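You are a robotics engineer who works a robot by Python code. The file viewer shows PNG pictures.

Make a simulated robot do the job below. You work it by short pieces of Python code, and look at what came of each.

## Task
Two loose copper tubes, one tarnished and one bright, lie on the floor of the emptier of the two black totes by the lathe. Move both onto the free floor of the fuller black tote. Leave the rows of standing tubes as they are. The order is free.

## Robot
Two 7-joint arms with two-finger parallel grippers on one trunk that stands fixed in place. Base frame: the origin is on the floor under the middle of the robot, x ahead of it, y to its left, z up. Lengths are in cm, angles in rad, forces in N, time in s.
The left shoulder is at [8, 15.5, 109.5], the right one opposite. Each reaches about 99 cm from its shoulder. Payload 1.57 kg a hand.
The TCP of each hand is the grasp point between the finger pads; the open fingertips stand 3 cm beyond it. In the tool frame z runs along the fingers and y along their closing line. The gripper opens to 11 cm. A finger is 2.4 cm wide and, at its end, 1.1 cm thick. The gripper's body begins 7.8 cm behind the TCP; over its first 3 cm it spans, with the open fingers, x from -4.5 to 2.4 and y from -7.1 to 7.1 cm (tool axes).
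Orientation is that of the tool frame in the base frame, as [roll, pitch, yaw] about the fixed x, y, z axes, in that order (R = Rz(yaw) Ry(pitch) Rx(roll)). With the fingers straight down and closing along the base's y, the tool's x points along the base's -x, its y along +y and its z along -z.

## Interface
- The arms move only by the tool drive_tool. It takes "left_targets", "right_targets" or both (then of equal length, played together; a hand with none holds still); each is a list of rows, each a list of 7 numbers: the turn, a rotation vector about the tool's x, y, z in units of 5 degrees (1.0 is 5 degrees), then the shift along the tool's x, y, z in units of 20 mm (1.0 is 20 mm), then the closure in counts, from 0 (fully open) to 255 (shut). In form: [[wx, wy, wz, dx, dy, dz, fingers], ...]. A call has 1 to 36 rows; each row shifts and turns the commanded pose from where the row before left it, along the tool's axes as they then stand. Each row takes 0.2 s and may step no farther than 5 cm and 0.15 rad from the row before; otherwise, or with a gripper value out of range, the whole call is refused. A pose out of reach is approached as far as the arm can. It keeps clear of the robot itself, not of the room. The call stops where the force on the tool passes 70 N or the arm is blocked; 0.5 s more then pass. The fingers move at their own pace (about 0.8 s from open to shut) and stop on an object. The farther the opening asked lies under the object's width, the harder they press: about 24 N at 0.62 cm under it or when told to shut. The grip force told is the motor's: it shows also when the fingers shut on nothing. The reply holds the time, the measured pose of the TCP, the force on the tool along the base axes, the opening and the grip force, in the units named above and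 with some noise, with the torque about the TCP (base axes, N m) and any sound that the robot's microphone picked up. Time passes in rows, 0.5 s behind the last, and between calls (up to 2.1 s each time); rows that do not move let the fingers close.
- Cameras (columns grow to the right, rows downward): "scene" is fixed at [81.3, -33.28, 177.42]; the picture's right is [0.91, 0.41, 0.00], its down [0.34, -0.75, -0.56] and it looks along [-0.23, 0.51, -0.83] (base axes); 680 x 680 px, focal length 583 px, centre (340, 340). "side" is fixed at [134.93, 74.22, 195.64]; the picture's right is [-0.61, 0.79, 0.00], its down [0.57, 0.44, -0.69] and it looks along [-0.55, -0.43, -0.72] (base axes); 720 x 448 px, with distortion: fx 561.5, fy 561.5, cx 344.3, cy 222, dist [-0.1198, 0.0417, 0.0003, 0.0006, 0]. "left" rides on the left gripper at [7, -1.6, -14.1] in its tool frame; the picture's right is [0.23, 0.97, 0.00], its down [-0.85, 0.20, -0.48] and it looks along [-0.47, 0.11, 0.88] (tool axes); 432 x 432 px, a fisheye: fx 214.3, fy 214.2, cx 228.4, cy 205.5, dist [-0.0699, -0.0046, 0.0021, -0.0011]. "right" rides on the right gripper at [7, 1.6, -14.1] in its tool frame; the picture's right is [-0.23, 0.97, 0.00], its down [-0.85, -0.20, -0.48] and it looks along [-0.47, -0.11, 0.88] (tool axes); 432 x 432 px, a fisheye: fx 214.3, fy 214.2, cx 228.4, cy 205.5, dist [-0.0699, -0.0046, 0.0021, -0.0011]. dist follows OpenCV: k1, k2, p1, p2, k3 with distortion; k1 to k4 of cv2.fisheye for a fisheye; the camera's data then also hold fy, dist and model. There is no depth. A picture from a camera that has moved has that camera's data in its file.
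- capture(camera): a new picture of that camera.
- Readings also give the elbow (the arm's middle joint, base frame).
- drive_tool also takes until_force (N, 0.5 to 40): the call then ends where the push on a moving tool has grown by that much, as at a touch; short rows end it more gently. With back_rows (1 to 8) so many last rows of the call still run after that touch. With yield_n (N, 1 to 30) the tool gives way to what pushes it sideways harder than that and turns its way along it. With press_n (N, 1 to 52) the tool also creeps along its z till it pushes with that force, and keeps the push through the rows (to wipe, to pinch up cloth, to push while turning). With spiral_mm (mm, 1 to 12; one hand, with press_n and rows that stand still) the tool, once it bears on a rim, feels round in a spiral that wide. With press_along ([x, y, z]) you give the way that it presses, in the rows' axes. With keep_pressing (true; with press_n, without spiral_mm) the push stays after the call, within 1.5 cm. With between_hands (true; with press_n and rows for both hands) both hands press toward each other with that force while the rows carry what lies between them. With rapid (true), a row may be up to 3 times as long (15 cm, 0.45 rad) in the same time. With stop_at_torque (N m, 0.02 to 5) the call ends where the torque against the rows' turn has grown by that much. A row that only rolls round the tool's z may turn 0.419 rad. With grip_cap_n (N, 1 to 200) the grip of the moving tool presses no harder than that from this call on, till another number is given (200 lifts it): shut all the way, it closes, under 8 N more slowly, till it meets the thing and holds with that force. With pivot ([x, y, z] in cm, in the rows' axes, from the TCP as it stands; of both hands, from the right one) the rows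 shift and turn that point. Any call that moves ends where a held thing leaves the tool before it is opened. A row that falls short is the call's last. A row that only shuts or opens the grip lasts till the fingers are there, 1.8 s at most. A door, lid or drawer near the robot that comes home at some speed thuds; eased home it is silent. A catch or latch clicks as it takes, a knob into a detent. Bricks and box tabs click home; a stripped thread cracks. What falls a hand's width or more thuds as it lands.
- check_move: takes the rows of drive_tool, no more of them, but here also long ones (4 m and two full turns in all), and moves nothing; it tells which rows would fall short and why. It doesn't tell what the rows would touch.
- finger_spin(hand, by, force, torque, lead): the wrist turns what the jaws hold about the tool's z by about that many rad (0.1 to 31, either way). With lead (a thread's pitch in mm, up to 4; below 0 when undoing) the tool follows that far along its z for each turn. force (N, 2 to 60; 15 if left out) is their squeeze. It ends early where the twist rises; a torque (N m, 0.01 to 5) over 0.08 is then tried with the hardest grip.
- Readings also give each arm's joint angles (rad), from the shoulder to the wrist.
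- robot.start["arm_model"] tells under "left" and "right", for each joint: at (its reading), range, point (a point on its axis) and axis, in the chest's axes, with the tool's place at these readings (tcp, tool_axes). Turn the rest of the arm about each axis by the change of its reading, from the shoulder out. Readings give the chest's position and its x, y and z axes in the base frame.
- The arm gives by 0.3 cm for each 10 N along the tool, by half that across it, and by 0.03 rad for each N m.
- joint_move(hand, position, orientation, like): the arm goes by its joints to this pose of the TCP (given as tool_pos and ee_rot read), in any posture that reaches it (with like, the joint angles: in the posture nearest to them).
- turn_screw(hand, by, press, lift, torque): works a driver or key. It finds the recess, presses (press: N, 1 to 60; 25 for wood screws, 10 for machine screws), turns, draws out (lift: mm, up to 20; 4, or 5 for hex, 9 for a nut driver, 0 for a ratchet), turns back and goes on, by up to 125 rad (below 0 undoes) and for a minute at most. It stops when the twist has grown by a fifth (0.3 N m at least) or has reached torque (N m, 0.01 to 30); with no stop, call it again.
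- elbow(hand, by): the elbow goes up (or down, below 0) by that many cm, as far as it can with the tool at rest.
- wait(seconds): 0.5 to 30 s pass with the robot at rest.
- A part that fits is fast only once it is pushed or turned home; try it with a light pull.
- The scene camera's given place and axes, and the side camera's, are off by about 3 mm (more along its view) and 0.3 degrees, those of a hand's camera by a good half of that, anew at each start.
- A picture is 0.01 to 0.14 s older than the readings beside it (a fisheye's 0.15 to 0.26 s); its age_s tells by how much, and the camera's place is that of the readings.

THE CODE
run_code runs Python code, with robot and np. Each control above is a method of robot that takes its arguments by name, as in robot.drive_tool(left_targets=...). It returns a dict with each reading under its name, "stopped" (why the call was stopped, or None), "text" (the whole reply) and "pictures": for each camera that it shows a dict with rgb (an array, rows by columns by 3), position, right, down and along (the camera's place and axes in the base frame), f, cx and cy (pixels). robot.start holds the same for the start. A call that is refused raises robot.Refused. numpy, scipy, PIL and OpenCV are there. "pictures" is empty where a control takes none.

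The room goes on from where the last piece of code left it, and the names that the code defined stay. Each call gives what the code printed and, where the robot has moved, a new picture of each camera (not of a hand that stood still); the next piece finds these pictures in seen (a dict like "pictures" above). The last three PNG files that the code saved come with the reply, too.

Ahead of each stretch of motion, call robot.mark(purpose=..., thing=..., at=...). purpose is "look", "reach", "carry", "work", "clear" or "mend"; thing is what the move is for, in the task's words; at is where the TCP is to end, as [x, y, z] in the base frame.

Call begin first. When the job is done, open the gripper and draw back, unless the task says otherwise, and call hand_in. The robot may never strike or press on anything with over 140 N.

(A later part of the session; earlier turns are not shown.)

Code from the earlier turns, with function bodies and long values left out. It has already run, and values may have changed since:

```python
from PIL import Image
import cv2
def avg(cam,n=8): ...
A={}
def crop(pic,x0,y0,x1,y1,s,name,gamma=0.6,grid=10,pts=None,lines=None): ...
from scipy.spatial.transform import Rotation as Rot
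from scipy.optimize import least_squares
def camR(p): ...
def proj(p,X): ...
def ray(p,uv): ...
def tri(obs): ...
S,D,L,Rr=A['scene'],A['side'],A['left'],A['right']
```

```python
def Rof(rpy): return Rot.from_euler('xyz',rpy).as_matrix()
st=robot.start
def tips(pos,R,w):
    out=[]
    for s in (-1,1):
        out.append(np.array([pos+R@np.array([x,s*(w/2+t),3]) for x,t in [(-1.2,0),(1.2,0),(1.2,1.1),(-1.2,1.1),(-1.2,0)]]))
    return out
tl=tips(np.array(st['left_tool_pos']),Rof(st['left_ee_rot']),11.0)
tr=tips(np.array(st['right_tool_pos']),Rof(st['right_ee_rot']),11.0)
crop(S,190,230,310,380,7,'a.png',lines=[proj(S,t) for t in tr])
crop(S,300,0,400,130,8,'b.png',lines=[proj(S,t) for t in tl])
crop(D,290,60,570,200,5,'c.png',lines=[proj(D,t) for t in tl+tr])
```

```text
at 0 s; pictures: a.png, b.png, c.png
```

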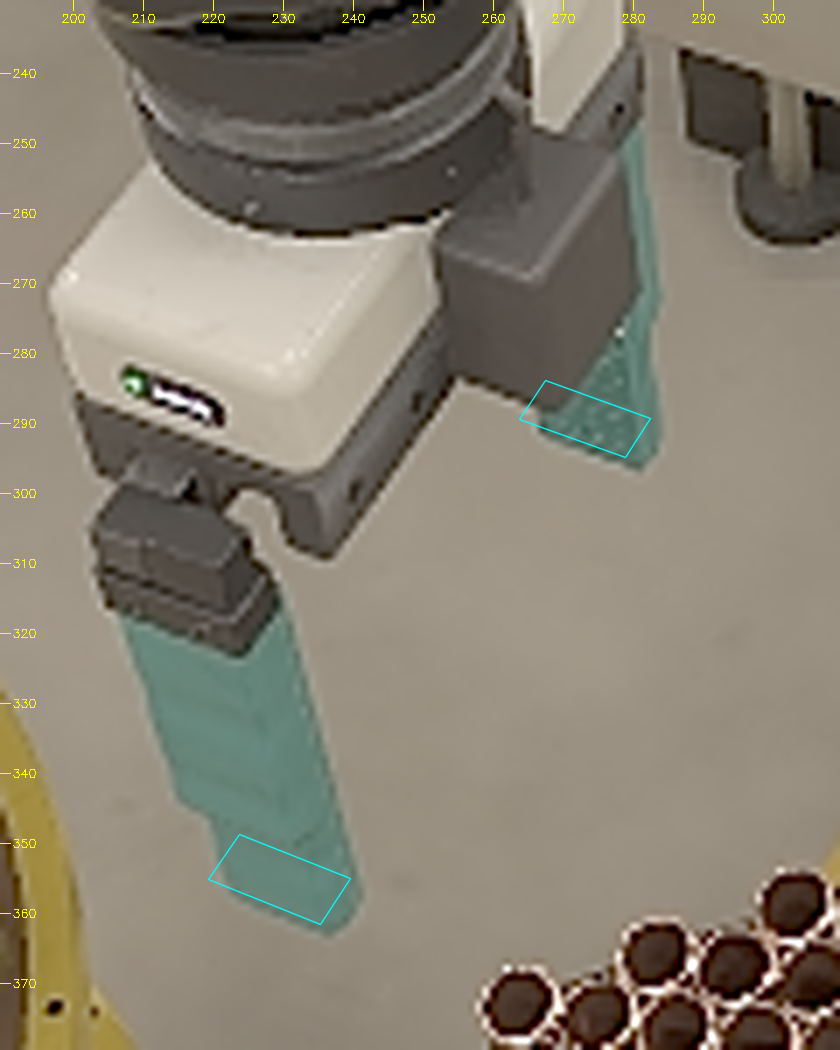

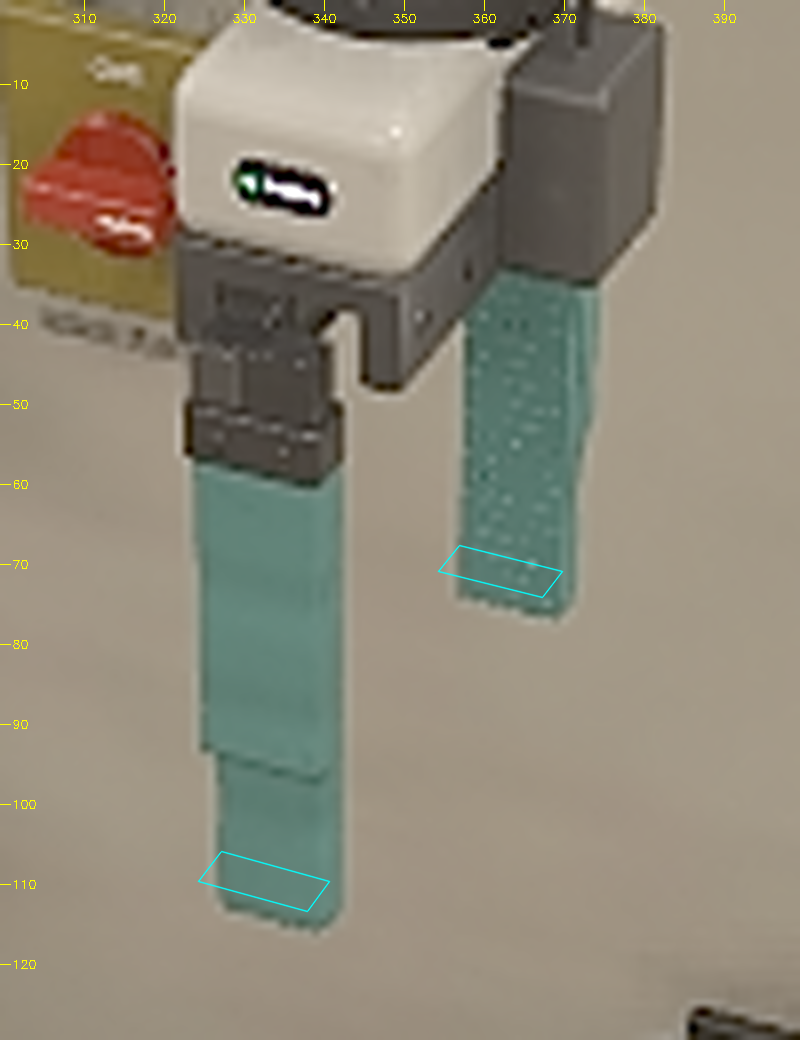

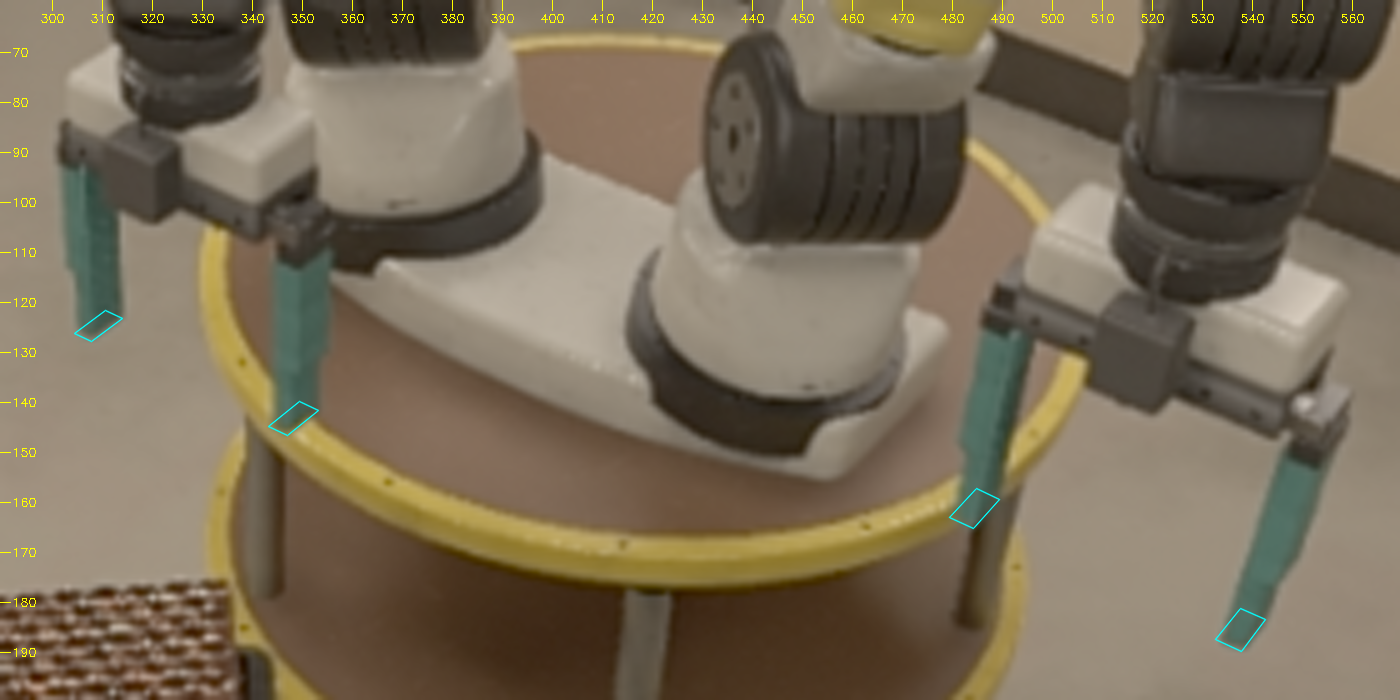

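```python
cams={'S':S,'D':D,'L':L,'R':Rr}
def adj(p,q):
    p=dict(p); Rm=Rot.from_rotvec(q[3:]).as_matrix()
    M=camR(p); U,_,Vt=np.linalg.svd(M); M=U@Vt
    p['position']=p['position']+q[:3]
    p['right'],p['down'],p['along']=M@Rm.T
    return p
def z(x,y,x0,y0,s): return ((x+.5)/s-.5+x0,(y+.5)/s-.5+y0)
sF=lambda x,y:z(x,y,245,325,4); dF=lambda x,y:z(x,y,165,165,6); rF=lambda x,y:z(x,y,140,110,6)
sE=lambda x,y:z(x,y,310,120,5); dE=lambda x,y:z(x,y,360,210,5); rE=lambda x,y:z(x,y,330,85,8); lE=lambda x,y:z(x,y,120,110,6)
# lattice obs: (row, idx along +v (to the left))
oF=[('S',0,19,sF(76,192)),('S',2,19,sF(156,165)),('S',4,19,sF(234,136)),('S',6,19,sF(313,108)),('S',0,0,sF(310,1186)),('S',2,0,sF(409,1154)),('S',4,0,sF(508,1121)),('S',6,0,sF(607,1087)),
('S',6,10,sF(469,621)),('S',0,10,sF(174,610)),('S',6,15,sF(380,326)),('S',0,5,sF(238,879)),('S',6,5,sF(553,901)),
('D',0,0,dF(178,137)),('D',0,19,dF(1003,73)),('D',6,0,dF(128,253)),('D',6,19,dF(1008,191)),
('R',0,19,rF(539,185)),('R',2,19,rF(642,271)),('R',4,19,rF(744,359)),('R',6,19,rF(843,447)),('R',6,14,rF(604,692)),('R',0,14,rF(324,466)),('R',0,11,rF(223,604)),('R',6,17,rF(746,553)),('R',4,15,rF(554,567))]
oE=[('S',0,0,sE(101,617)),('S',2,0,sE(198,609)),('S',0,19,sE(648,82)),('S',2,18,sE(715,93)),('S',1,0,sE(150,613)),
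('D',0,0,dE(385,78)),('D',2,0,dE(369,112)),('D',0,19,dE(1013,548)),('D',2,18,dE(972,570)),
('R',0,0,rE(434,186)),('R',1,0,rE(472,262)),('R',2,0,rE(502,338)),
('L',0,0,lE(228,157)),('L',0,19,lE(953,512)),('L',1,0,lE(228,215))]
fing=[('S',tr[0][3],None)]
# fingertip offsets
fo=[('S',tr[0][:4].mean(0),(2.1,1.9)),('S',tr[1][:4].mean(0),(2.2,2.0)),('S',tl[0][:4].mean(0),(2.2,2.8)),('S',tl[1][:4].mean(0),(2.0,2.9)),
    ('D',tr[0][:4].mean(0),(0.2,-0.5)),('D',tr[1][:4].mean(0),(0.2,-0.5)),('D',tl[0][:4].mean(0),(0.2,-0.5)),('D',tl[1][:4].mean(0),(0.2,-0.5))]
fo=[(c,X,proj(cams[c],X)[0]+d) for c,X,d in fo]
free={'E no':[('S',(409,296)),('D',(374,257)),('R',(366,200))],'E fo':[('S',(524,165)),('D',(509,374))],'E ni':[('S',(327,264)),('L',(161,129)),('R',(366,102))],
'F fo':[('S',(377,337)),('D',(343,232))],'F no':[('S',(468,591)),('D',(176,243))]}
def latF(r,i,p,pr): return np.array([r*pr,(i+(0.5 if r%2 else 0))*p,0])
def latE(r,i,p,pr): return np.array([r*pr,(i+0.5*r)*p,0])
def unpack(x):
    C={k:adj(cams[k],x[6*i:6*i+6]) for i,k in enumerate('SDLR')}
    return C,x[24:27],Rot.from_rotvec(x[27:30]).as_matrix(),x[30:33],Rot.from_rotvec(x[33:36]).as_matrix(),x[36],x[37]
def res(x,verbose=False):
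    C,oFp,RF,oEp,RE,p,pr=unpack(x); r=[]
    for i,sc in enumerate([1,1,.6,.6]):
        r+=list(x[6*i:6*i+3]/(0.3*sc))+list(x[6*i+3:6*i+6]/(0.005*sc))
    for c,a,b,uv in oF:
        e=proj(C[c],oFp+RF@latF(a,b,p,pr))[0]-uv; r+=list(e/0.4)
        if verbose: print('F',c,a,b,e)
    for c,a,b,uv in oE:
        e=proj(C[c],oEp+RE@latE(a,b,p,pr))[0]-uv; r+=list(e/0.5)
        if verbose: print('E',c,a,b,e)
    for c,X,uv in fo: r+=list((proj(C[c],X)[0]-uv)/0.6)
    for k,o in free.items():
        X,_=tri([(C[c],uv) for c,uv in o])
        for c,uv in o: r+=list((proj(C[c],X)[0]-uv)/1.2)
    return np.array(r)
def frame(u,v):
    v=np.array(v,float); v/=np.linalg.norm(v); u=np.array(u,float); u-=v*(u@v); u/=np.linalg.norm(u); return np.stack([u,v,np.cross(u,v)],1)
x0=np.r_[np.zeros(24),74,-23,96.8,Rot.from_matrix(frame([7.4,6.1,2.2],[-23.3,28,2.3])).as_rotvec(),48,35,98.1,Rot.from_matrix(frame([18.5,-5,5.8],[9.7,38,2.7])).as_rotvec(),1.92,1.66]
sol=least_squares(res,x0,loss='soft_l1'); res(sol.x,True)
C,oFp,RF,oEp,RE,pp,pr=unpack(sol.x)
print(sol.x[:24].reshape(4,6)*[1,1,1,57,57,57]); print(oFp,RF.round(3),oEp,RE.round(3),pp,pr)
for k,o in free.items():
    X,e=tri([(C[c],uv) for c,uv in o]); print(k,X,e,(RE.T@(X-oEp) if k[0]=='E' else RF.T@(X-oFp)))
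```

```text
F S 0 19 [0.06 0.04]
F S 2 19 [-0.08 -0.04]
F S 4 19 [0.34 0.37]
F S 6 19 [0.57 0.5 ]
F S 0 0 [-0.02 -0.05]
F S 2 0 [-0.02 -0.07]
F S 4 0 [0.07 0.14]
F S 6 0 [0.25 0.56]
F S 6 10 [ -7.67 -24.87]
F S 0 10 [ 0.13 -0.  ]
F S 6 15 [ -3.24 -10.71]
F S 0 5 [0.05 0.44]
F S 6 5 [ -8.73 -28.14]
F D 0 0 [-0.24 -0.1 ]
F D 0 19 [ 0.58 -0.11]
F D 6 0 [-0.06  0.63]
F D 6 19 [-0.21 -0.05]
F R 0 19 [-0.37  0.36]
F R 2 19 [-0.01  0.21]
F R 4 19 [0.25 0.1 ]
F R 6 19 [ 0.3  -0.04]
F R 6 14 [ 0.18 -0.03]
F R 0 14 [-0.05 -0.44]
F R 0 11 [-0.08 -0.17]
F R 6 17 [-0.27 -0.37]
F R 4 15 [0.19 0.44]
E S 0 0 [0.24 0.37]
E S 2 0 [ 0.41 -0.53]
E S 0 19 [-0.16  0.5 ]
E S 2 18 [-0.22  0.03]
E S 1 0 [ 0.17 -0.07]
E D 0 0 [ 0.29 -0.18]
E D 2 0 [0.13 0.05]
E D 0 19 [-0.16 -0.42]
E D 2 18 [-0.13  0.16]
E R 0 0 [0.04 0.24]
E R 1 0 [-0.34  0.01]
E R 2 0 [-0.02 -0.14]
E L 0 0 [-0.32 -0.12]
E L 0 19 [24.15 12.37]
E L 1 0 [ 0.04 -1.12]
[[-0.18  0.    0.2   0.05  0.08  0.07]
 [ 0.05  0.08 -0.04  0.04  0.01  0.1 ]
 [-0.6   0.19  4.18  1.42  0.07 -0.05]
 [ 0.5   0.09 -0.15 -0.01 -0.04  0.01]]
[ 73.96 -23.17  96.7 ] [[ 0.76 -0.64 -0.12]
 [ 0.61  0.77 -0.19]
 [ 0.22  0.07  0.97]] [48.03 34.88 98.34] [[ 0.92  0.24 -0.32]
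 [-0.25  0.97  0.02]
 [ 0.32  0.06  0.95]] 1.921051571189594 1.6546772933425005
E no [65.96 28.97 98.94] [[0.8, -0.7], [-0.6, -0.2], [-0.2, -0.9]] [18.06 -1.36 -5.37]
E fo [ 75.5   67.25 101.49] [[0.2, 0.2], [0.2, -0.2]] [18.13 38.17 -5.16]
E ni [47.49 34.15 93.05] [[-0.7, 0.3], [0.2, 0.1], [0.3, 0.5]] [-2.   -1.15 -4.84]
F fo [64.04 18.73 98.74] [[-0.2, -0.2], [-0.2, 0.1]] [18.68 38.55 -4.76]
F no [ 89.7  -12.01  96.3 ] [[-0.1, -0.1], [-0.1, 0.0]] [18.71 -1.56 -4.45]
at 0 s; pictures: none, as the robot has not moved
```

```python
fix={('S',6,10):8,('S',6,15):14,('S',6,5):3}
oF=[(c,a,fix.get((c,a,b),b),uv) for c,a,b,uv in oF]
oE0=[o for o in oE if o[0]!='L']
oE=oE0+[('L',0,0,lE(228,157)),('L',1,0,lE(228,215))]
sol=least_squares(res,x0,loss='soft_l1')
C,oFp,RF,oEp,RE,pp,pr=unpack(sol.x)
print(sol.x[:24].reshape(4,6)*[1,1,1,57,57,57])
for i in range(20): print(i,(proj(C['L'],oEp+RE@latE(0,i,pp,pr))[0]-[120,110]+.5)*6)
```

```text
[[-0.03 -0.1   0.04  0.14  0.23  0.07]
 [ 0.01  0.08  0.01  0.04 -0.01  0.07]
 [ 0.06  0.05  0.    0.03 -0.04  0.02]
 [ 0.4   0.12 -0.16 -0.01 -0.07  0.01]]
0 [227.59 158.15]
1 [277.77 180.79]
2 [329.31 204.42]
3 [382.   228.96]
4 [435.59 254.3 ]
5 [489.82 280.35]
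6 [544.39 306.95]
7 [599.01 333.97]
8 [653.38 361.26]
9 [707.21 388.66]
10 [760.23 416.02]
11 [812.18 443.19]
12 [862.85 470.04]
13 [912.04 496.45]
14 [959.6 522.3]
15 [1005.42  547.51]
16 [1049.4   571.99]
17 [1091.49  595.7 ]
18 [1131.67  618.58]
19 [1169.94  640.61]
at 0 s; pictures: none, as the robot has not moved
```

```python
oE+= [('L',0,14,lE(955,515)),('L',0,4,lE(434,250)),('L',0,5,lE(488,277)),('L',0,8,lE(651,358)),('L',0,12,lE(859,466))]
sol=least_squares(res,x0,loss='soft_l1')
C,oFp,RF,oEp,RE,pp,pr=unpack(sol.x)
print(sol.x[:24].reshape(4,6)*[1,1,1,57,57,57]); print(oFp,RF.round(3),oEp,RE.round(3),pp,pr)
toE=lambda X:(np.array(X)-oEp)@RE; frE=lambda x:np.array(x)@RE.T+oEp
toF=lambda X:(np.array(X)-oFp)@RF; frF=lambda x:np.array(x)@RF.T+oFp
for k,o in free.items():
    X,e=tri([(C[c],uv) for c,uv in o]); print(k,X,e,(toE(X) if k[0]=='E' else toF(X)))
for n,o in {'tarn top':[('S',(416,197.5)),('D',(484,289)),('R',(428,152.5)),('L',lE(702,532))],'tarn bot':[('L',(224.7,226)),('R',(411.3,182.5))],'bright outer':[('L',(169.2,211.5)),('R',(379.3,187))]}.items():
    X,e=tri([(C[c],uv) for c,uv in o]); print(n,X,e,toE(X))
def hit(p,uv,to,ax,val):
    o,d=ray(p,uv); a=to(o); b=to(o+d)-a; return a+b*(val-a[ax])/b[ax]
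# bottoms of standing tubes (front face u = 2*pr+0.95)
for q in [(385,770),(440,705),(492,652),(548,590),(668,465),(765,360)]: print('S bottom',hit(C['S'],sE(*q),toE,0,2*pr+.9))
for q in [(325,362),(650,638),(715,688),(785,742)]: print('D bottom',hit(C['D'],dE(*q),toE,0,2*pr+.9))
for w in (-12.3,-12.7,-13.2):
    print(w,'E far floor edge',hit(C['S'],sE(775,340),toE,2,w),hit(C['S'],sE(925,373),toE,2,w),'outer floor edge',hit(C['L'],lE(190,593),toE,2,w),hit(C['L'],lE(570,768),toE,2,w),hit(C['R'],rE(320,860),toE,2,w),hit(C['R'],rE(790,907),toE,2,w))
    print(w,'F far floor edge',hit(C['S'],sF(403,203),toF,2,w),hit(C['S'],sF(548,152),toF,2,w),'outer',hit(C['R'],rF(800,698),toF,2,w),hit(C['R'],rF(970,535),toF,2,w))
```

```text
[[-0.01 -0.05  0.04  0.11  0.24  0.08]
 [ 0.02  0.07  0.01  0.03 -0.01  0.06]
 [ 0.05  0.09  0.15  0.08 -0.06 -0.01]
 [ 0.39  0.12 -0.17 -0.02 -0.07  0.02]]
[ 73.91 -23.16  96.77] [[ 0.76 -0.64 -0.14]
 [ 0.61  0.77 -0.2 ]
 [ 0.23  0.06  0.97]] [47.93 34.9  98.31] [[ 0.92  0.24 -0.32]
 [-0.25  0.97  0.02]
 [ 0.31  0.06  0.95]] 1.9228344038800806 1.654792355829148
E no [65.89 28.98 98.92] [[0.8, -0.8], [-0.6, -0.1], [-0.3, -0.8]] [18.13 -1.34 -5.24]
E fo [ 75.44  67.25 101.45] [[0.2, 0.3], [0.3, -0.2]] [18.14 38.19 -5.09]
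E ni [47.45 34.03 93.21] [[-0.8, 0.2], [0.3, -0.1], [0.4, 0.8]] [-1.81 -1.26 -4.7 ]
F fo [63.99 18.72 98.73] [[-0.2, -0.3], [-0.2, 0.1]] [18.63 38.53 -4.92]
F no [ 89.63 -12.04  96.31] [[-0.1, -0.1], [-0.0, 0.0]] [18.59 -1.58 -4.77]
tarn top [58.06 53.13 98.22] [[-0.7, 0.1], [0.1, -0.0], [-0.3, -0.4], [0.2, 1.2]] [ 4.71 20.11 -2.92]
tarn bot [69.14 52.96 92.21] [[-0.0, 0.1], [-0.0, -0.1]] [ 13.03  22.27 -12.14]
bright outer [68.   38.28 92.35] [[0.0, -0.2], [0.0, 0.2]] [ 15.69   7.78 -11.95]
S bottom [  4.21   7.44 -12.55]
S bottom [  4.21  11.32 -12.31]
S bottom [  4.21  14.96 -12.43]
S bottom [  4.21  19.04 -12.35]
S bottom [  4.21  28.06 -12.53]
S bottom [  4.21  35.79 -12.5 ]
D bottom [  4.21   4.91 -12.58]
D bottom [  4.21  25.83 -12.71]
D bottom [  4.21  29.53 -12.51]
D bottom [  4.21  33.4  -12.31]
-12.3 E far floor edge [  4.01  36.97 -12.3 ] [ 11.61  36.71 -12.3 ] outer floor edge [ 17.24   3.06 -12.3 ] [ 17.02  21.32 -12.3 ] [ 17.17   4.72 -12.3 ] [ 16.68  34.51 -12.3 ]
-12.3 F far floor edge [ 11.25  37.38 -12.3 ] [ 17.96  37.39 -12.3 ] outer [ 18.08  25.45 -12.3 ] [ 18.1   34.54 -12.3 ]
-12.7 E far floor edge [  3.65  37.45 -12.7 ] [ 11.28  37.19 -12.7 ] outer floor edge [ 17.36   3.   -12.7 ] [ 17.14  21.39 -12.7 ] [ 17.2    5.02 -12.7 ] [ 16.7   35.08 -12.7 ]
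-12.7 F far floor edge [ 11.22  37.58 -12.7 ] [ 17.96  37.58 -12.7 ] outer [ 18.21  25.29 -12.7 ] [ 18.24  34.46 -12.7 ]
-13.2 E far floor edge [  3.2   38.05 -13.2 ] [ 10.88  37.79 -13.2 ] outer floor edge [ 17.52   2.91 -13.2 ] [ 17.29  21.48 -13.2 ] [ 17.23   5.38 -13.2 ] [ 16.73  35.79 -13.2 ]
-13.2 F far floor edge [ 11.19  37.82 -13.2 ] [ 17.96  37.83 -13.2 ] outer [ 18.38  25.08 -13.2 ] [ 18.41  34.36 -13.2 ]
at 0 s; pictures: none, as the robot has not moved
```

```python
pR=np.array(st['right_tool_pos']); RR=Rof(st['right_ee_rot']); pL=np.array(st['left_tool_pos']); RL=Rof(st['left_ee_rot'])
def box(x0,x1,y0,y1,z0,z1):
    r=lambda z:np.array([[x0,y0,z],[x1,y0,z],[x1,y1,z],[x0,y1,z],[x0,y0,z]])
    return [r(z0),r(z1)]+[np.array([[x,y,z0],[x,y,z1]]) for x in(x0,x1) for y in (y0,y1)]
crop(D,470,80,570,195,10,'a.png',grid=5)
crop(D,290,55,370,150,11,'b.png',grid=5)
crop(Rr,50,140,420,400,3,'c.png')
```

```text
at 0 s; pictures: a.png, b.png, c.png
```

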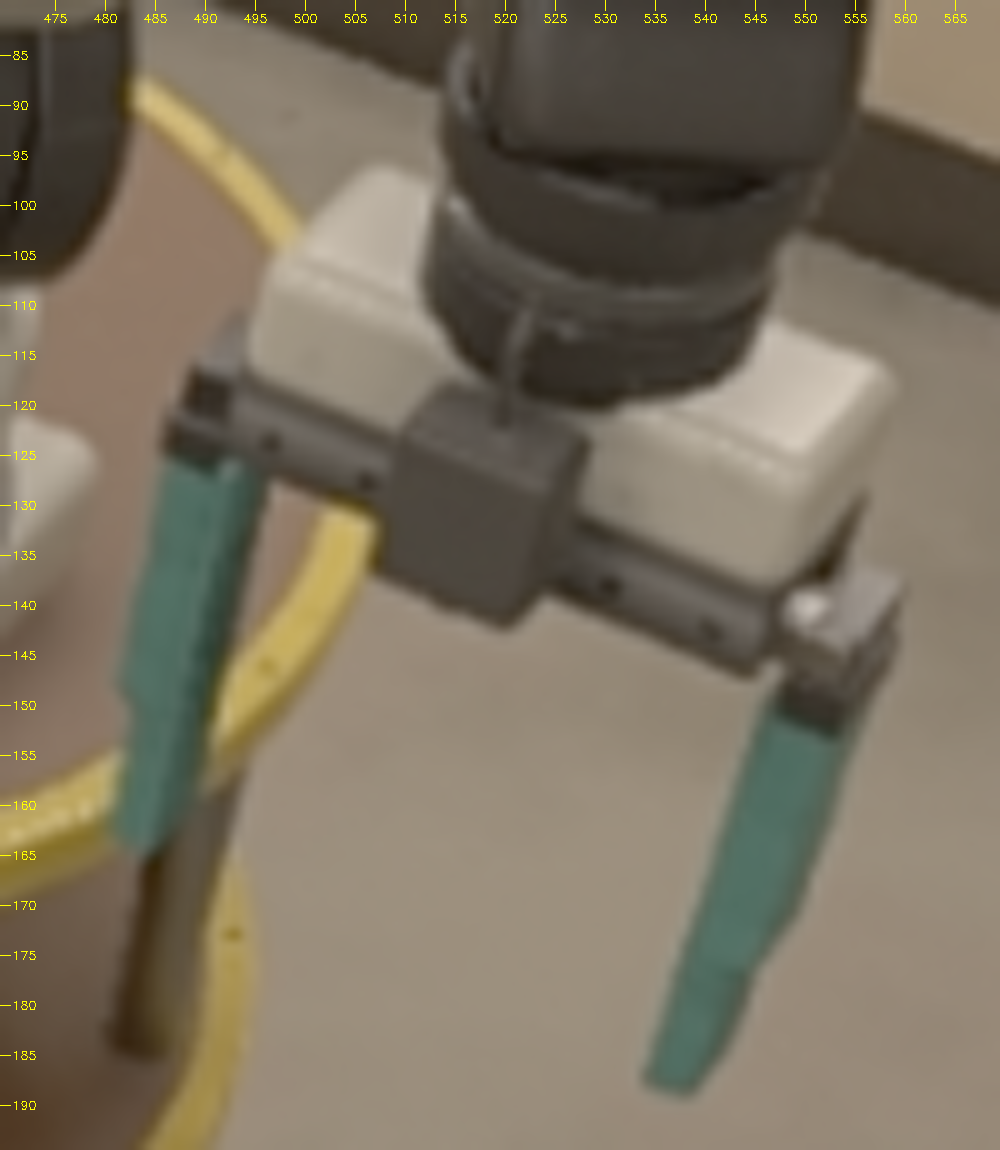

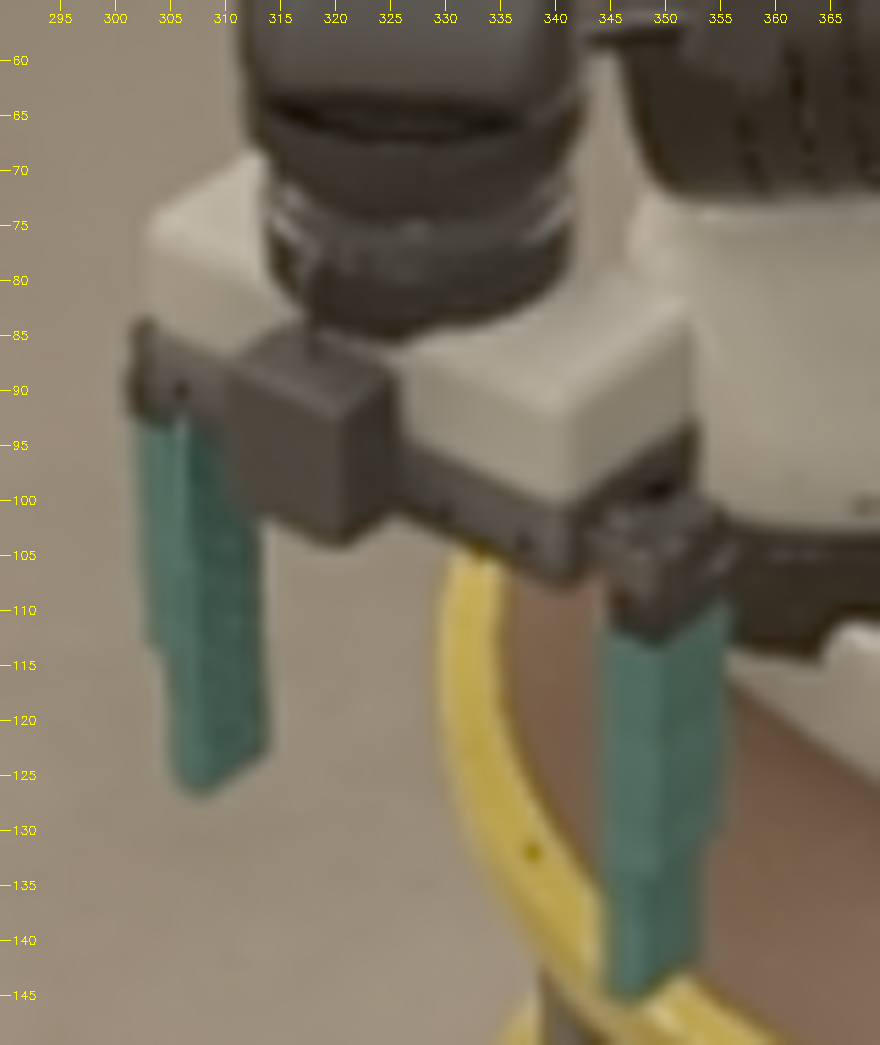

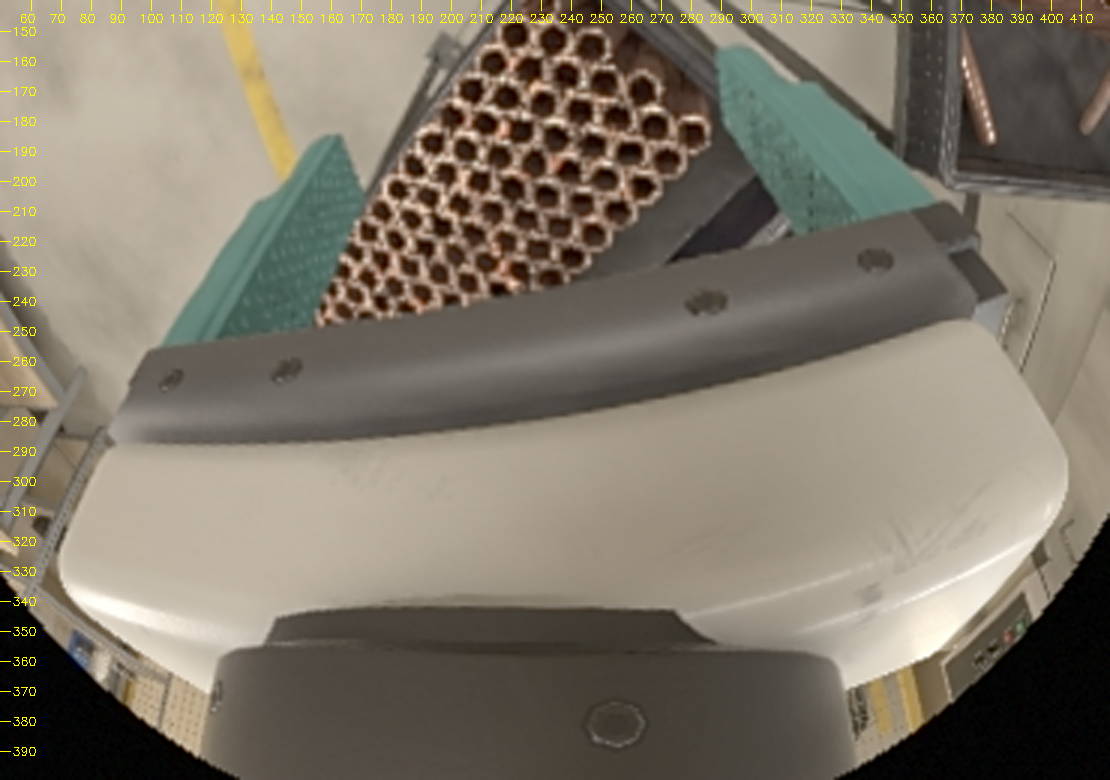

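```python
toR=lambda X:(np.array(X)-pR)@RR; toL=lambda X:(np.array(X)-pL)@RL
a=lambda x,y:z(x,y,470,80,10); b=lambda x,y:z(x,y,290,55,11); c=lambda x,y:z(x,y,50,140,3)
sa=lambda x,y:z(x,y,190,230,7); sb=lambda x,y:z(x,y,300,0,8)
print('rail low +y',hit(C['D'],a(750,678),toL,0,-2.4),hit(C['D'],b(563,592),toR,0,-2.4))
print('rail top +y',hit(C['D'],a(772,592),toL,0,-2.4),'-y',hit(C['D'],a(238,382),toL,0,-2.4))
print('rail low -y',hit(C['S'],sa(330,561),toR,0,-2.4),hit(C['S'],sb(398,392),toL,0,-2.4))
print('rail +x side',hit(C['S'],sb(178,335),toL,0,2.4))
R0=adj(Rr,np.zeros(6))
print('hand cam rail',hit(R0,c(150,351),toR,0,2.4),hit(R0,c(912,209),toR,0,2.4),hit(R0,c(108,437),toR,0,2.4),hit(R0,c(975,305),toR,0,2.4))
print('box',hit(C['D'],a(500,630),toL,0,-4.5),hit(C['D'],a(368,573),toL,0,-4.5),hit(C['D'],a(545,480),toL,0,-4.5))
print('finger step',hit(C['D'],a(738,965),toL,0,-1.2),hit(C['D'],a(695,1093),toL,0,-1.2),hit(C['D'],a(645,1083),toL,0,-1.2),'carrier',hit(C['D'],a(835,735),toL,0,-1.3),hit(C['D'],a(775,708),toL,0,-1.3))
print('step scene',hit(C['S'],sb(203,750),toL,0,1.2),hit(C['S'],sb(186,455),toL,0,1.3))
print('handcam step',hit(R0,c(808,84),toR,0,1.2),hit(R0,c(752,48),toR,0,1.2),hit(R0,c(720,50),toR,0,1.2),hit(R0,c(935,203),toR,0,1.2))
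# tubes: axis points in the pictures
def fit_tube(obs,ends,x0,floor=None):
    def f(x):
        Aa,Bb=frE(x[:3]),frE(x[3:]); r=[(np.linalg.norm(Aa-Bb)-12.7)/.15]
        for cc,uv in obs:
            o,d=ray(C[cc],uv); n=np.cross(d,Bb-Aa); n/=np.linalg.norm(n); r.append(n@(Aa-o)/.08)
        for cc,i,uv in ends: r+=list((proj(C[cc],[Aa,Bb][i])[0]-uv)/1.0)
        if floor: r.append((x[2]-x[5])/.3)
        return r
    s=least_squares(f,x0); print(np.round(s.fun,1)); return s.x.reshape(2,3)
Tb=fit_tube([('L',lE(288,330)),('L',lE(290,460)),('L',lE(297,590)),('R',rE(360,700)),('R',rE(388,790)),('D',dE(257,370)),('D',dE(283,328)),('S',sE(490,836))],[('L',1,(169.2,211.8)),('R',1,(379.3,187)),('D',0,dE(298,308))],[4.8,2,-11.75,15.7,7.8,-11.75],True)
Tt=fit_tube([('L',lE(683,580)),('L',lE(645,680)),('R',rE(752,600)),('R',rE(675,745)),('D',dE(595,445)),('D',dE(517,585)),('S',sE(570,420)),('S',sE(740,560))],[('S',0,(416,197.5)),('D',0,(484,289)),('R',0,(428,152.5)),('L',1,(224.7,226)),('R',1,(411.3,182.5))],[4.7,20,-2.9,13,22,-12])
print(Tb,frE(Tb)); print(Tt,frE(Tt))
```

```text
rail low +y [-2.4   5.62 -7.98] [-2.4   5.7  -7.95]
rail top +y [-2.4   5.53 -9.94] -y [-2.4  -5.38 -9.66]
rail low -y [-2.4  -5.66 -8.03] [-2.4  -5.93 -7.95]
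rail +x side [ 2.4  -5.14 -7.53]
hand cam rail [ 2.4  -5.76 -7.78] [ 2.4   5.65 -7.74] [ 2.4  -5.58 -9.75] [ 2.4   5.46 -9.77]
box [-4.5   1.41 -8.31] [-4.5  -1.31 -8.32] [ -4.5    1.48 -11.79]
finger step [-1.2   6.81 -0.7 ] [-1.2   6.81  2.7 ] [-1.2   5.8   3.01] carrier [-1.3   7.2  -6.73] [-1.3   5.98 -6.76]
step scene [ 1.2  -6.96 -0.52] [ 1.3  -7.17 -6.54]
handcam step [ 1.2   7.11 -0.1 ] [1.2  6.73 3.34] [1.2  5.82 3.67] [ 1.2   7.19 -6.12]
[ 0.7 -1.1 -0.8  0.6 -2.1  0.4  1.   0.9  0.6 -0.2 -1.  -0.5 -0.1 -1.6  1.3  1.1]
[ 0.3 -1.2 -0.2 -1.2  0.5  0.1  1.1  1.3 -0.4 -0.3  0.5 -0.2  0.3 -0.5 -0.2  1.2 -0.2 -0.1 -0.5]
[[  4.15   2.04 -11.75]
 [ 15.64   7.67 -12.1 ]] [[55.96 35.6  88.58]
 [67.97 38.18 92.18]]
[[  4.77  20.11  -3.01]
 [ 12.91  22.6  -12.49]] [[58.14 53.12 98.16]
 [69.22 53.31 91.85]]
at 0 s; pictures: none, as the robot has not moved
```

```python
# E tote frame corrected in tilt by the rim
RE2=RE@Rot.from_rotvec([0,np.radians(1.5),0]).as_matrix(); oE2=frE([3,0,-12.7])-RE2@np.array([3,0,-12.7])
toE2=lambda X:(np.array(X)-oE2)@RE2; frE2=lambda x:np.array(x)@RE2.T+oE2
def dens(l,n=10): return np.concatenate([np.linspace(a,b,n) for a,b in zip(l[:-1],l[1:])])
def rect(u0,u1,v0,v1,w): return dens(np.array([[u0,v0,w],[u1,v0,w],[u1,v1,w],[u0,v1,w],[u0,v0,w]]))
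for w in(-4.5,-4.8,-5.1):
  print(w,'F inner rim S',[hit(C['S'],sF(*q),toF,2,w)[:2] for q in [(522,66),(690,555),(868,1045)]],'outer',[hit(C['S'],sF(*q),toF,2,w)[:2] for q in [(555,62),(738,555),(908,1025)]])
  print('   D inner',[hit(C['D'],dF(*q),toF,2,w)[:2] for q in [(95,454),(600,420),(1048,388)]],'R inner',hit(C['R'],rF(1020,607),toF,2,w)[:2],hit(C['R'],rF(945,675),toF,2,w)[:2])
  print('   E inner S',[hit(C['S'],sE(*q),toE2,2,w)[:2] for q in [(1055,232),(770,553),(520,838),(385,822),(200,748)]],'D',[hit(C['D'],dE(*q),toE2,2,w)[:2] for q in [(92,240),(490,592),(740,805)]],'R',[hit(C['R'],rE(*q),toE2,2,w)[:2] for q in [(314,895),(328,500),(790,938)]])
lF=[frF(rect(-1.3,18.1,-1,37.6,-4.7)),frF(rect(10.88,18.1,-1,37.6,-12.7)),frF(rect(-.95,10.88,-.95,37.5,0))]
crop(S,245,325,485,655,3,'a.png',lines=[proj(C['S'],l) for l in lF])
print(toE2(frE(Tb)),toE2(frE(Tt)))
```

```text
-4.5 F inner rim S [array([18.13, 37.64]), array([17.91, 16.37]), array([18.03, -0.8 ])] outer [array([19.45, 37.3 ]), array([19.54, 15.81]), array([19.48, -0.6 ])]
   D inner [array([17.93, -0.57]), array([17.99, 19.94]), array([17.93, 37.73])] R inner [18.22 35.6 ] [18.16 32.4 ]
   E inner S [array([17.54, 37.51]), array([17.55, 16.53]), array([17.66,  0.29]), array([12.7 , -1.03]), array([ 3.67, -0.73])] D [array([17.5 , -0.35]), array([17.9 , 24.64]), array([17.78, 37.58])] R [array([17.29, -0.81]), array([ 7.47, -1.08]), array([17.02, 24.17])]
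-4.8 F inner rim S [array([18.13, 37.8 ]), array([17.91, 16.46]), array([18.04, -0.77])] outer [array([19.45, 37.46]), array([19.55, 15.89]), array([19.49, -0.58])]
   D inner [array([17.48, -0.74]), array([17.54, 19.85]), array([17.47, 37.71])] R inner [18.35 35.53] [18.28 32.31]
   E inner S [array([17.31, 37.91]), array([17.32, 16.84]), array([17.43,  0.53]), array([12.45, -0.81]), array([ 3.38, -0.5 ])] D [array([17.17, -0.62]), array([17.57, 24.47]), array([17.45, 37.46])] R [array([17.33, -0.59]), array([ 7.43, -0.87]), array([17.06, 24.6 ])]
-5.1 F inner rim S [array([18.13, 37.96]), array([17.91, 16.54]), array([18.04, -0.75])] outer [array([19.46, 37.62]), array([19.55, 15.98]), array([19.49, -0.55])]
   D inner [array([17.02, -0.91]), array([17.09, 19.76]), array([17.02, 37.7 ])] R inner [18.47 35.47] [18.41 32.22]
   E inner S [array([17.08, 38.3 ]), array([17.1 , 17.14]), array([17.21,  0.76]), array([12.2 , -0.58]), array([ 3.1 , -0.27])] D [array([16.83, -0.9 ]), array([17.24, 24.3 ]), array([17.11, 37.35])] R [array([17.37, -0.37]), array([ 7.38, -0.65]), array([17.09, 25.03])]
[[  4.12   2.04 -11.72]
 [ 15.62   7.67 -11.77]] [[  4.52  20.11  -2.96]
 [ 12.9   22.6  -12.24]]
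at 0 s; pictures: a.png
```

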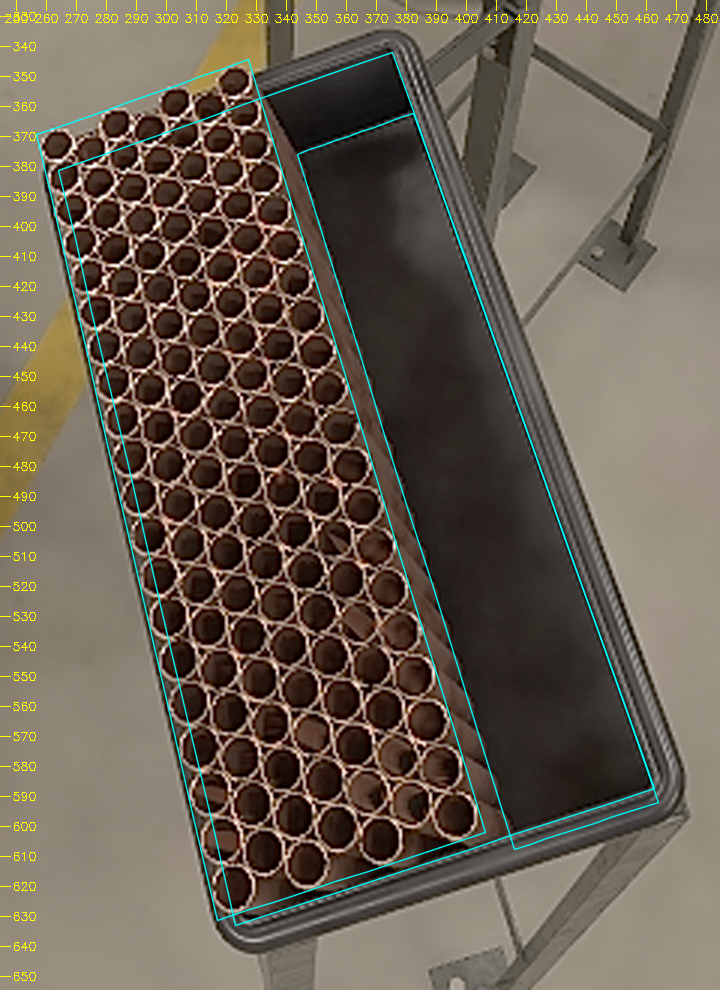

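```python
from scipy.spatial.transform import Slerp
unit=lambda v:np.array(v,float)/np.linalg.norm(v)
def boxpts(x0,x1,y0,y1,z0,z1,h=0.35):
    g=[np.linspace(a,b,max(2,int(abs(b-a)/h)+2)) for a,b in((x0,x1),(y0,y1),(z0,z1))]
    G=np.stack(np.meshgrid(*g,indexing='ij'),-1); m=np.zeros(G.shape[:3],bool); m[[0,-1]]=1; m[:,[0,-1]]=1; m[:,:,[0,-1]]=1
    return G[m]
BODY=np.concatenate([boxpts(-2.4,2.4,-5.75,5.75,-12.6,-7.8),boxpts(-4.5,-2.4,-1.5,1.5,-12,-8.2),boxpts(-3.6,3.6,-3.6,3.6,-20,-12.6,1),boxpts(2.4,9,-3.6,0.6,-16,-12,1)])
def fingers(w):
    o=[]
    for s in(-1,1): o+=[boxpts(-1.2,1.2,s*w/2,s*(w/2+1.2),-.3,3),boxpts(-1.3,1.3,s*w/2,s*(w/2+1.65),-7.8,-.3)]
    return np.concatenate(o)
def sdf(Pn,b):
    b=np.array(b).reshape(3,2); q=np.abs(Pn-b.mean(1))-(b[:,1]-b[:,0])/2
    return np.linalg.norm(np.maximum(q,0),axis=1)+np.minimum(q.max(1),0)
OB={'Frows':(toF,[-1,10.88,-1,37.5,-13,0]),'Fwall':(toF,[18,19.6,-2.5,39.2,-14,-4.5]),'Fend1':(toF,[-3,19.6,37.6,39.2,-14,-4.5]),'Fend0':(toF,[-3,19.6,-2.5,-.9,-14,-4.5]),'Ffloor':(toF,[-3,19.6,-2.5,39.2,-16,-12.7]),
'Erows':(toE2,[-1.3,4.15,-1,37.5,-13,0]),'Ewall':(toE2,[17.2,19,-2.5,39.2,-14,-4.5]),'Eend1':(toE2,[-3,19,37.5,39.2,-14,-4.5]),'Eend0':(toE2,[-3,19,-2.5,-.85,-14,-4.5]),'Efloor':(toE2,[-3,19,-2.5,39.2,-16,-12.7])}
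def clear(poses,w,tube=None,lim=3):
    out={}
    for i,(p,R) in enumerate(poses):
        parts={'body':(BODY,0),'fing':(fingers(w[i] if np.ndim(w) else w),0)}
        if tube is not None: parts['tube']=(np.linspace(tube[0],tube[1],30),.95)
        for n,(Q,r) in parts.items():
            W=Q@R.T+p
            for k,(to,b) in OB.items():
                d=sdf(to(W),b).min()-r
                if d<out.get((n,k),(lim,))[0]: out[(n,k)]=(round(float(d),2),i)
    return out
def grasp_pose(Ain,Bout,s,tilt,roll,zc,up):
    # tool +x toward Ain; tilt>0: the +x end hangs lower in the hand; roll about the tube
    x=unit(Ain-Bout); zt=-unit(up-x*(up@x)); R=np.stack([x,np.cross(zt,x),zt],1)
    R=R@Rot.from_rotvec([np.radians(roll),0,0]).as_matrix()@Rot.from_rotvec([0,np.radians(tilt),0]).as_matrix()
    G=Ain-x*s; p=G-R[:,2]*zc
    return p,R,np.array([(Ain-p)@R,(Bout-p)@R])
def place_pose(u0,v0,h,alpha,zc,pitch=0):
    al=np.radians(alpha); Rl=np.array([[0,1,0],[np.cos(al),0,-np.sin(al)],[-np.sin(al),0,-np.cos(al)]]).T
    R=RF@Rl@Rot.from_rotvec([0,np.radians(pitch),0]).as_matrix()
    return frF([u0,v0,-12.7+h])-R[:,2]*zc,R
TtW=frE(Tt); TbW=frE(Tb)
g1,G1,t1=grasp_pose(TtW[0],TtW[1],4.0,-10,-13,2.2,np.array([0,0,1.]))
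print(g1,G1,t1,np.linalg.det(G1)); print(clear([(g1,G1)],4.2))
sh=np.array([7.9,15.5,109.5]); print('wrist',g1-24.3*G1[:,2],np.linalg.norm(g1-24.3*G1[:,2]-sh))
for al,u0,h in[(5,14.1,2.7),(7,14.0,2.55),(8,13.9,2.5),(10,13.7,2.4)]:
    q1,Q1=place_pose(u0,17.5,h,al,2.2); print(al,u0,h,q1,np.linalg.det(Q1),clear([(q1,Q1)],2.4,t1),np.linalg.norm(q1-24.3*Q1[:,2]-sh))
g2,G2,t2=grasp_pose(TbW[0],TbW[1],8.8,9,0,2.2,RE2[:,2])
print(g2,G2,t2); print(clear([(g2,G2)],4.2))
```

```text
[62.34 52.7  98.2 ] [[-0.94  0.09 -0.33]
 [ 0.02  0.98  0.22]
 [ 0.34  0.2  -0.92]] [[ 3.94  0.    1.51]
 [-8.61  0.    3.72]] 0.9999999999999999
{('fing', 'Erows'): (1.24, 0)}
wrist [ 70.3   47.46 120.56] 70.97266766512575
5 14.1 2.7 [74.58  0.52 93.59] 0.9999999999999999 {('body', 'Frows'): (0.33, 0), ('fing', 'Frows'): (0.6, 0), ('fing', 'Fwall'): (0.56, 0), ('fing', 'Ffloor'): (1.69, 0), ('tube', 'Frows'): (2.14, 0), ('tube', 'Fwall'): (2.89, 0), ('tube', 'Ffloor'): (0.24, 0)} 68.00360373424753
7 14.0 2.55 [74.58  0.54 93.43] 0.9999999999999998 {('body', 'Frows'): (0.31, 0), ('fing', 'Frows'): (0.6, 0), ('fing', 'Fwall'): (0.45, 0), ('fing', 'Ffloor'): (1.46, 0), ('tube', 'Frows'): (1.98, 0), ('tube', 'Fwall'): (2.97, 0), ('tube', 'Ffloor'): (0.09, 0)} 68.47633497007041
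8 13.9 2.5 [74.54  0.51 93.36] 1.0 {('body', 'Frows'): (0.32, 0), ('fing', 'Frows'): (0.53, 0), ('fing', 'Fwall'): (0.42, 0), ('fing', 'Ffloor'): (1.37, 0), ('tube', 'Frows'): (1.86, 0), ('tube', 'Ffloor'): (0.05, 0)} 68.68531392802491
10 13.7 2.4 [74.46  0.46 93.22] 0.9999999999999999 {('body', 'Frows'): (0.37, 0), ('fing', 'Frows'): (0.32, 0), ('fing', 'Fwall'): (0.4, 0), ('fing', 'Ffloor'): (1.2, 0), ('tube', 'Frows'): (1.61, 0), ('tube', 'Ffloor'): (-0.05, 0)} 69.10469317693803
[63.91 37.48 93.23] [[-0.97 -0.19  0.14]
 [-0.2   0.98 -0.05]
 [-0.13 -0.07 -0.99]] [[ 8.69 -0.    3.58]
 [-3.95 -0.    1.57]]
{('body', 'Ewall'): (2.24, 0), ('fing', 'Ewall'): (1.28, 0), ('fing', 'Efloor'): (-0.03, 0)}
at 0 s; pictures: none, as the robot has not moved
```

```python
cnt=lambda w:float(np.clip(255*(1-w/11.0),0,255))
def rows_from(p,R,poses,ws):
    rows=[]
    for (q,Q),w in zip(poses,ws):
        rows.append([float(v) for v in np.r_[Rot.from_matrix(R.T@Q).as_rotvec()/np.radians(5),R.T@(q-p)/2,cnt(w)]]); p,R=q,Q
    return rows
def bez(Pn,s):
    Pn=np.array(Pn,float)
    while len(Pn)>1: Pn=Pn[:-1]*(1-s)+Pn[1:]*s
    return Pn[0]
ease=lambda t:np.clip(t,0,1)**2*(3-2*np.clip(t,0,1))
def path(ctrl,R0,R1,n,r0=0,r1=1):
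    ss=np.linspace(0,1,400); B=np.array([bez(ctrl,s) for s in ss]); return along(B,R0,R1,n,r0,r1)
def along(B,R0,R1,n,r0=0,r1=1):
    al=np.r_[0,np.cumsum(np.linalg.norm(np.diff(B,axis=0),axis=1))]; al/=al[-1]
    sl=Slerp([0,1],Rot.from_matrix([R0,R1])); out=[]
    for k in range(1,n+1):
        e=ease(k/n); p=np.array([np.interp(e,al,B[:,i]) for i in range(3)])
        f=e if (r0,r1)==(0,1) else ease((e-r0)/(r1-r0))
        out.append((p,sl(f).as_matrix()))
    return out
def pose(r,h='left'): return np.array(r[h+'_tool_pos']),Rof(r[h+'_ee_rot'])
def lim(rows):
    r=np.array(rows); return np.linalg.norm(r[:,:3],axis=1).max()*np.radians(5),np.linalg.norm(r[:,3:6],axis=1).max()*2
pre1=g1+np.array([1.0,-1.2,5.5])
PL=path([pL,pL+[10,1,-1],pre1+[1.2,-1.5,9],pre1],RL,G1,14)
parkR=np.array([42,-33,119.])
PR=path([pR,parkR],RR,Rot.from_euler('z',-0.6).as_matrix()@RR,14)
wl=np.interp(range(14),[0,9],[10.4,4.2])
rl=rows_from(pL,RL,PL,wl); rr=rows_from(pR,RR,PR,[11]*14)
print(lim(rl),lim(rr),clear(PL,wl),clear(path([pre1,g1],G1,G1,10),4.2))
print(robot.check_move(left_targets=rl,right_targets=rr)['text'])
```

```text
(np.float64(0.04345348531206994), np.float64(3.127344791709531)) (np.float64(0.06384839650145771), np.float64(4.100104267231207)) {} {('fing', 'Erows'): (1.24, 9)}
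every row is in reach
at 0 s; pictures: scene, side
```

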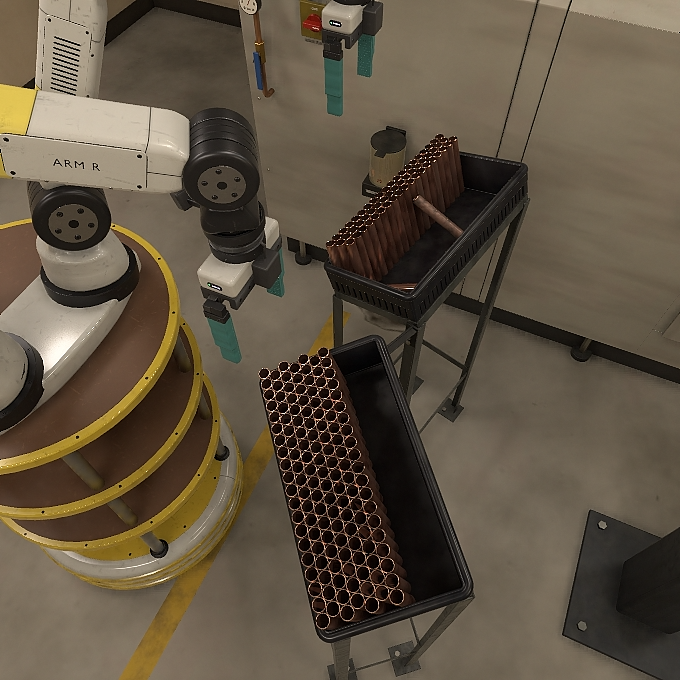

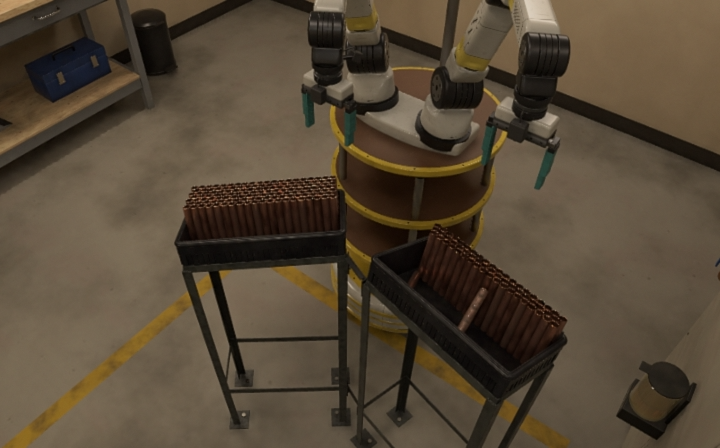

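```python
parkR=np.array([46,-25,116.5])
PR=path([pR,parkR],RR,Rot.from_euler('z',-0.5).as_matrix()@RR,14); rr=rows_from(pR,RR,PR,[11]*14)
robot.mark(purpose='reach',thing='tarnished copper tube',at=[float(v) for v in g1])
r=robot.drive_tool(left_targets=rl,right_targets=rr); print(r['text'])
def err(r,p,R):
    a,Aa=pose(r); print('pos err',a-p,'rot err deg',np.degrees(Rot.from_matrix(R.T@Aa).as_rotvec()))
err(r,pre1,G1)
def tube_lines(cam,T,rad=.95):
    Aa,Bb=T; t=unit(Bb-Aa); n=unit(np.cross(t,(Aa+Bb)/2-cam['position'])); m=np.cross(t,n); th=np.linspace(0,2*np.pi,20)
    return [proj(cam,np.linspace(Aa,Bb,10)+s*rad*n) for s in(-1,1)]+[proj(cam,E+rad*(np.outer(np.cos(th),n)+np.outer(np.sin(th),m))) for E in T]
H1=avg('left',5)
crop(H1,130,80,330,260,5,'a.png',lines=tube_lines(H1,TtW)+tube_lines(H1,TbW),pts=proj(H1,frE([latE(2,i,pp,pr) for i in range(19)])))
crop(H1,60,60,330,260,4,'b.png')
```

```text
time: 4.0
left_tool_pos: [63.31, 51.4, 103.68]
left_ee_rot: [2.933, -0.342, 3.121]
left_contact_force: [-0.8, -0.8, 0.6]
left_moment: [0.0, 0.02, -0.01]
left_width: 4.23
left_gripper_force: 0.0
left_joint angles: [0.471, 0.925, 0.161, 0.731, -0.599, 1.674, -0.4]
left_elbow: [38.11, 33.29, 127.42]
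right_tool_pos: [45.91, -24.89, 116.54]
right_ee_rot: [3.139, 0.001, 2.643]
right_contact_force: [-0.4, 0.2, -1.5]
right_moment: [-0.03, 0.0, 0.04]
right_width: 11.02
right_gripper_force: 0.1
right_joint angles: [-0.141, -0.012, -0.257, 1.885, -0.168, 1.25, 0.436]
right_elbow: [11.19, -22.22, 148.08]
left joints allow a turn about the tool's z of: [2.618, -3.665]
right joints allow a turn about the tool's z of: [2.443, -3.316]
chest position: [8.28, 0.11, 109.51]
chest axes: [[1.0, 0.0, -0.0032], [0.0, 1.0, -0.0006], [0.0032, 0.0006, 1.0]]
pos err [-0.03 -0.1  -0.02] rot err deg [ 0.12 -0.25 -0.25]
at 4 s; pictures: scene, right, left, side, a.png, b.png
```

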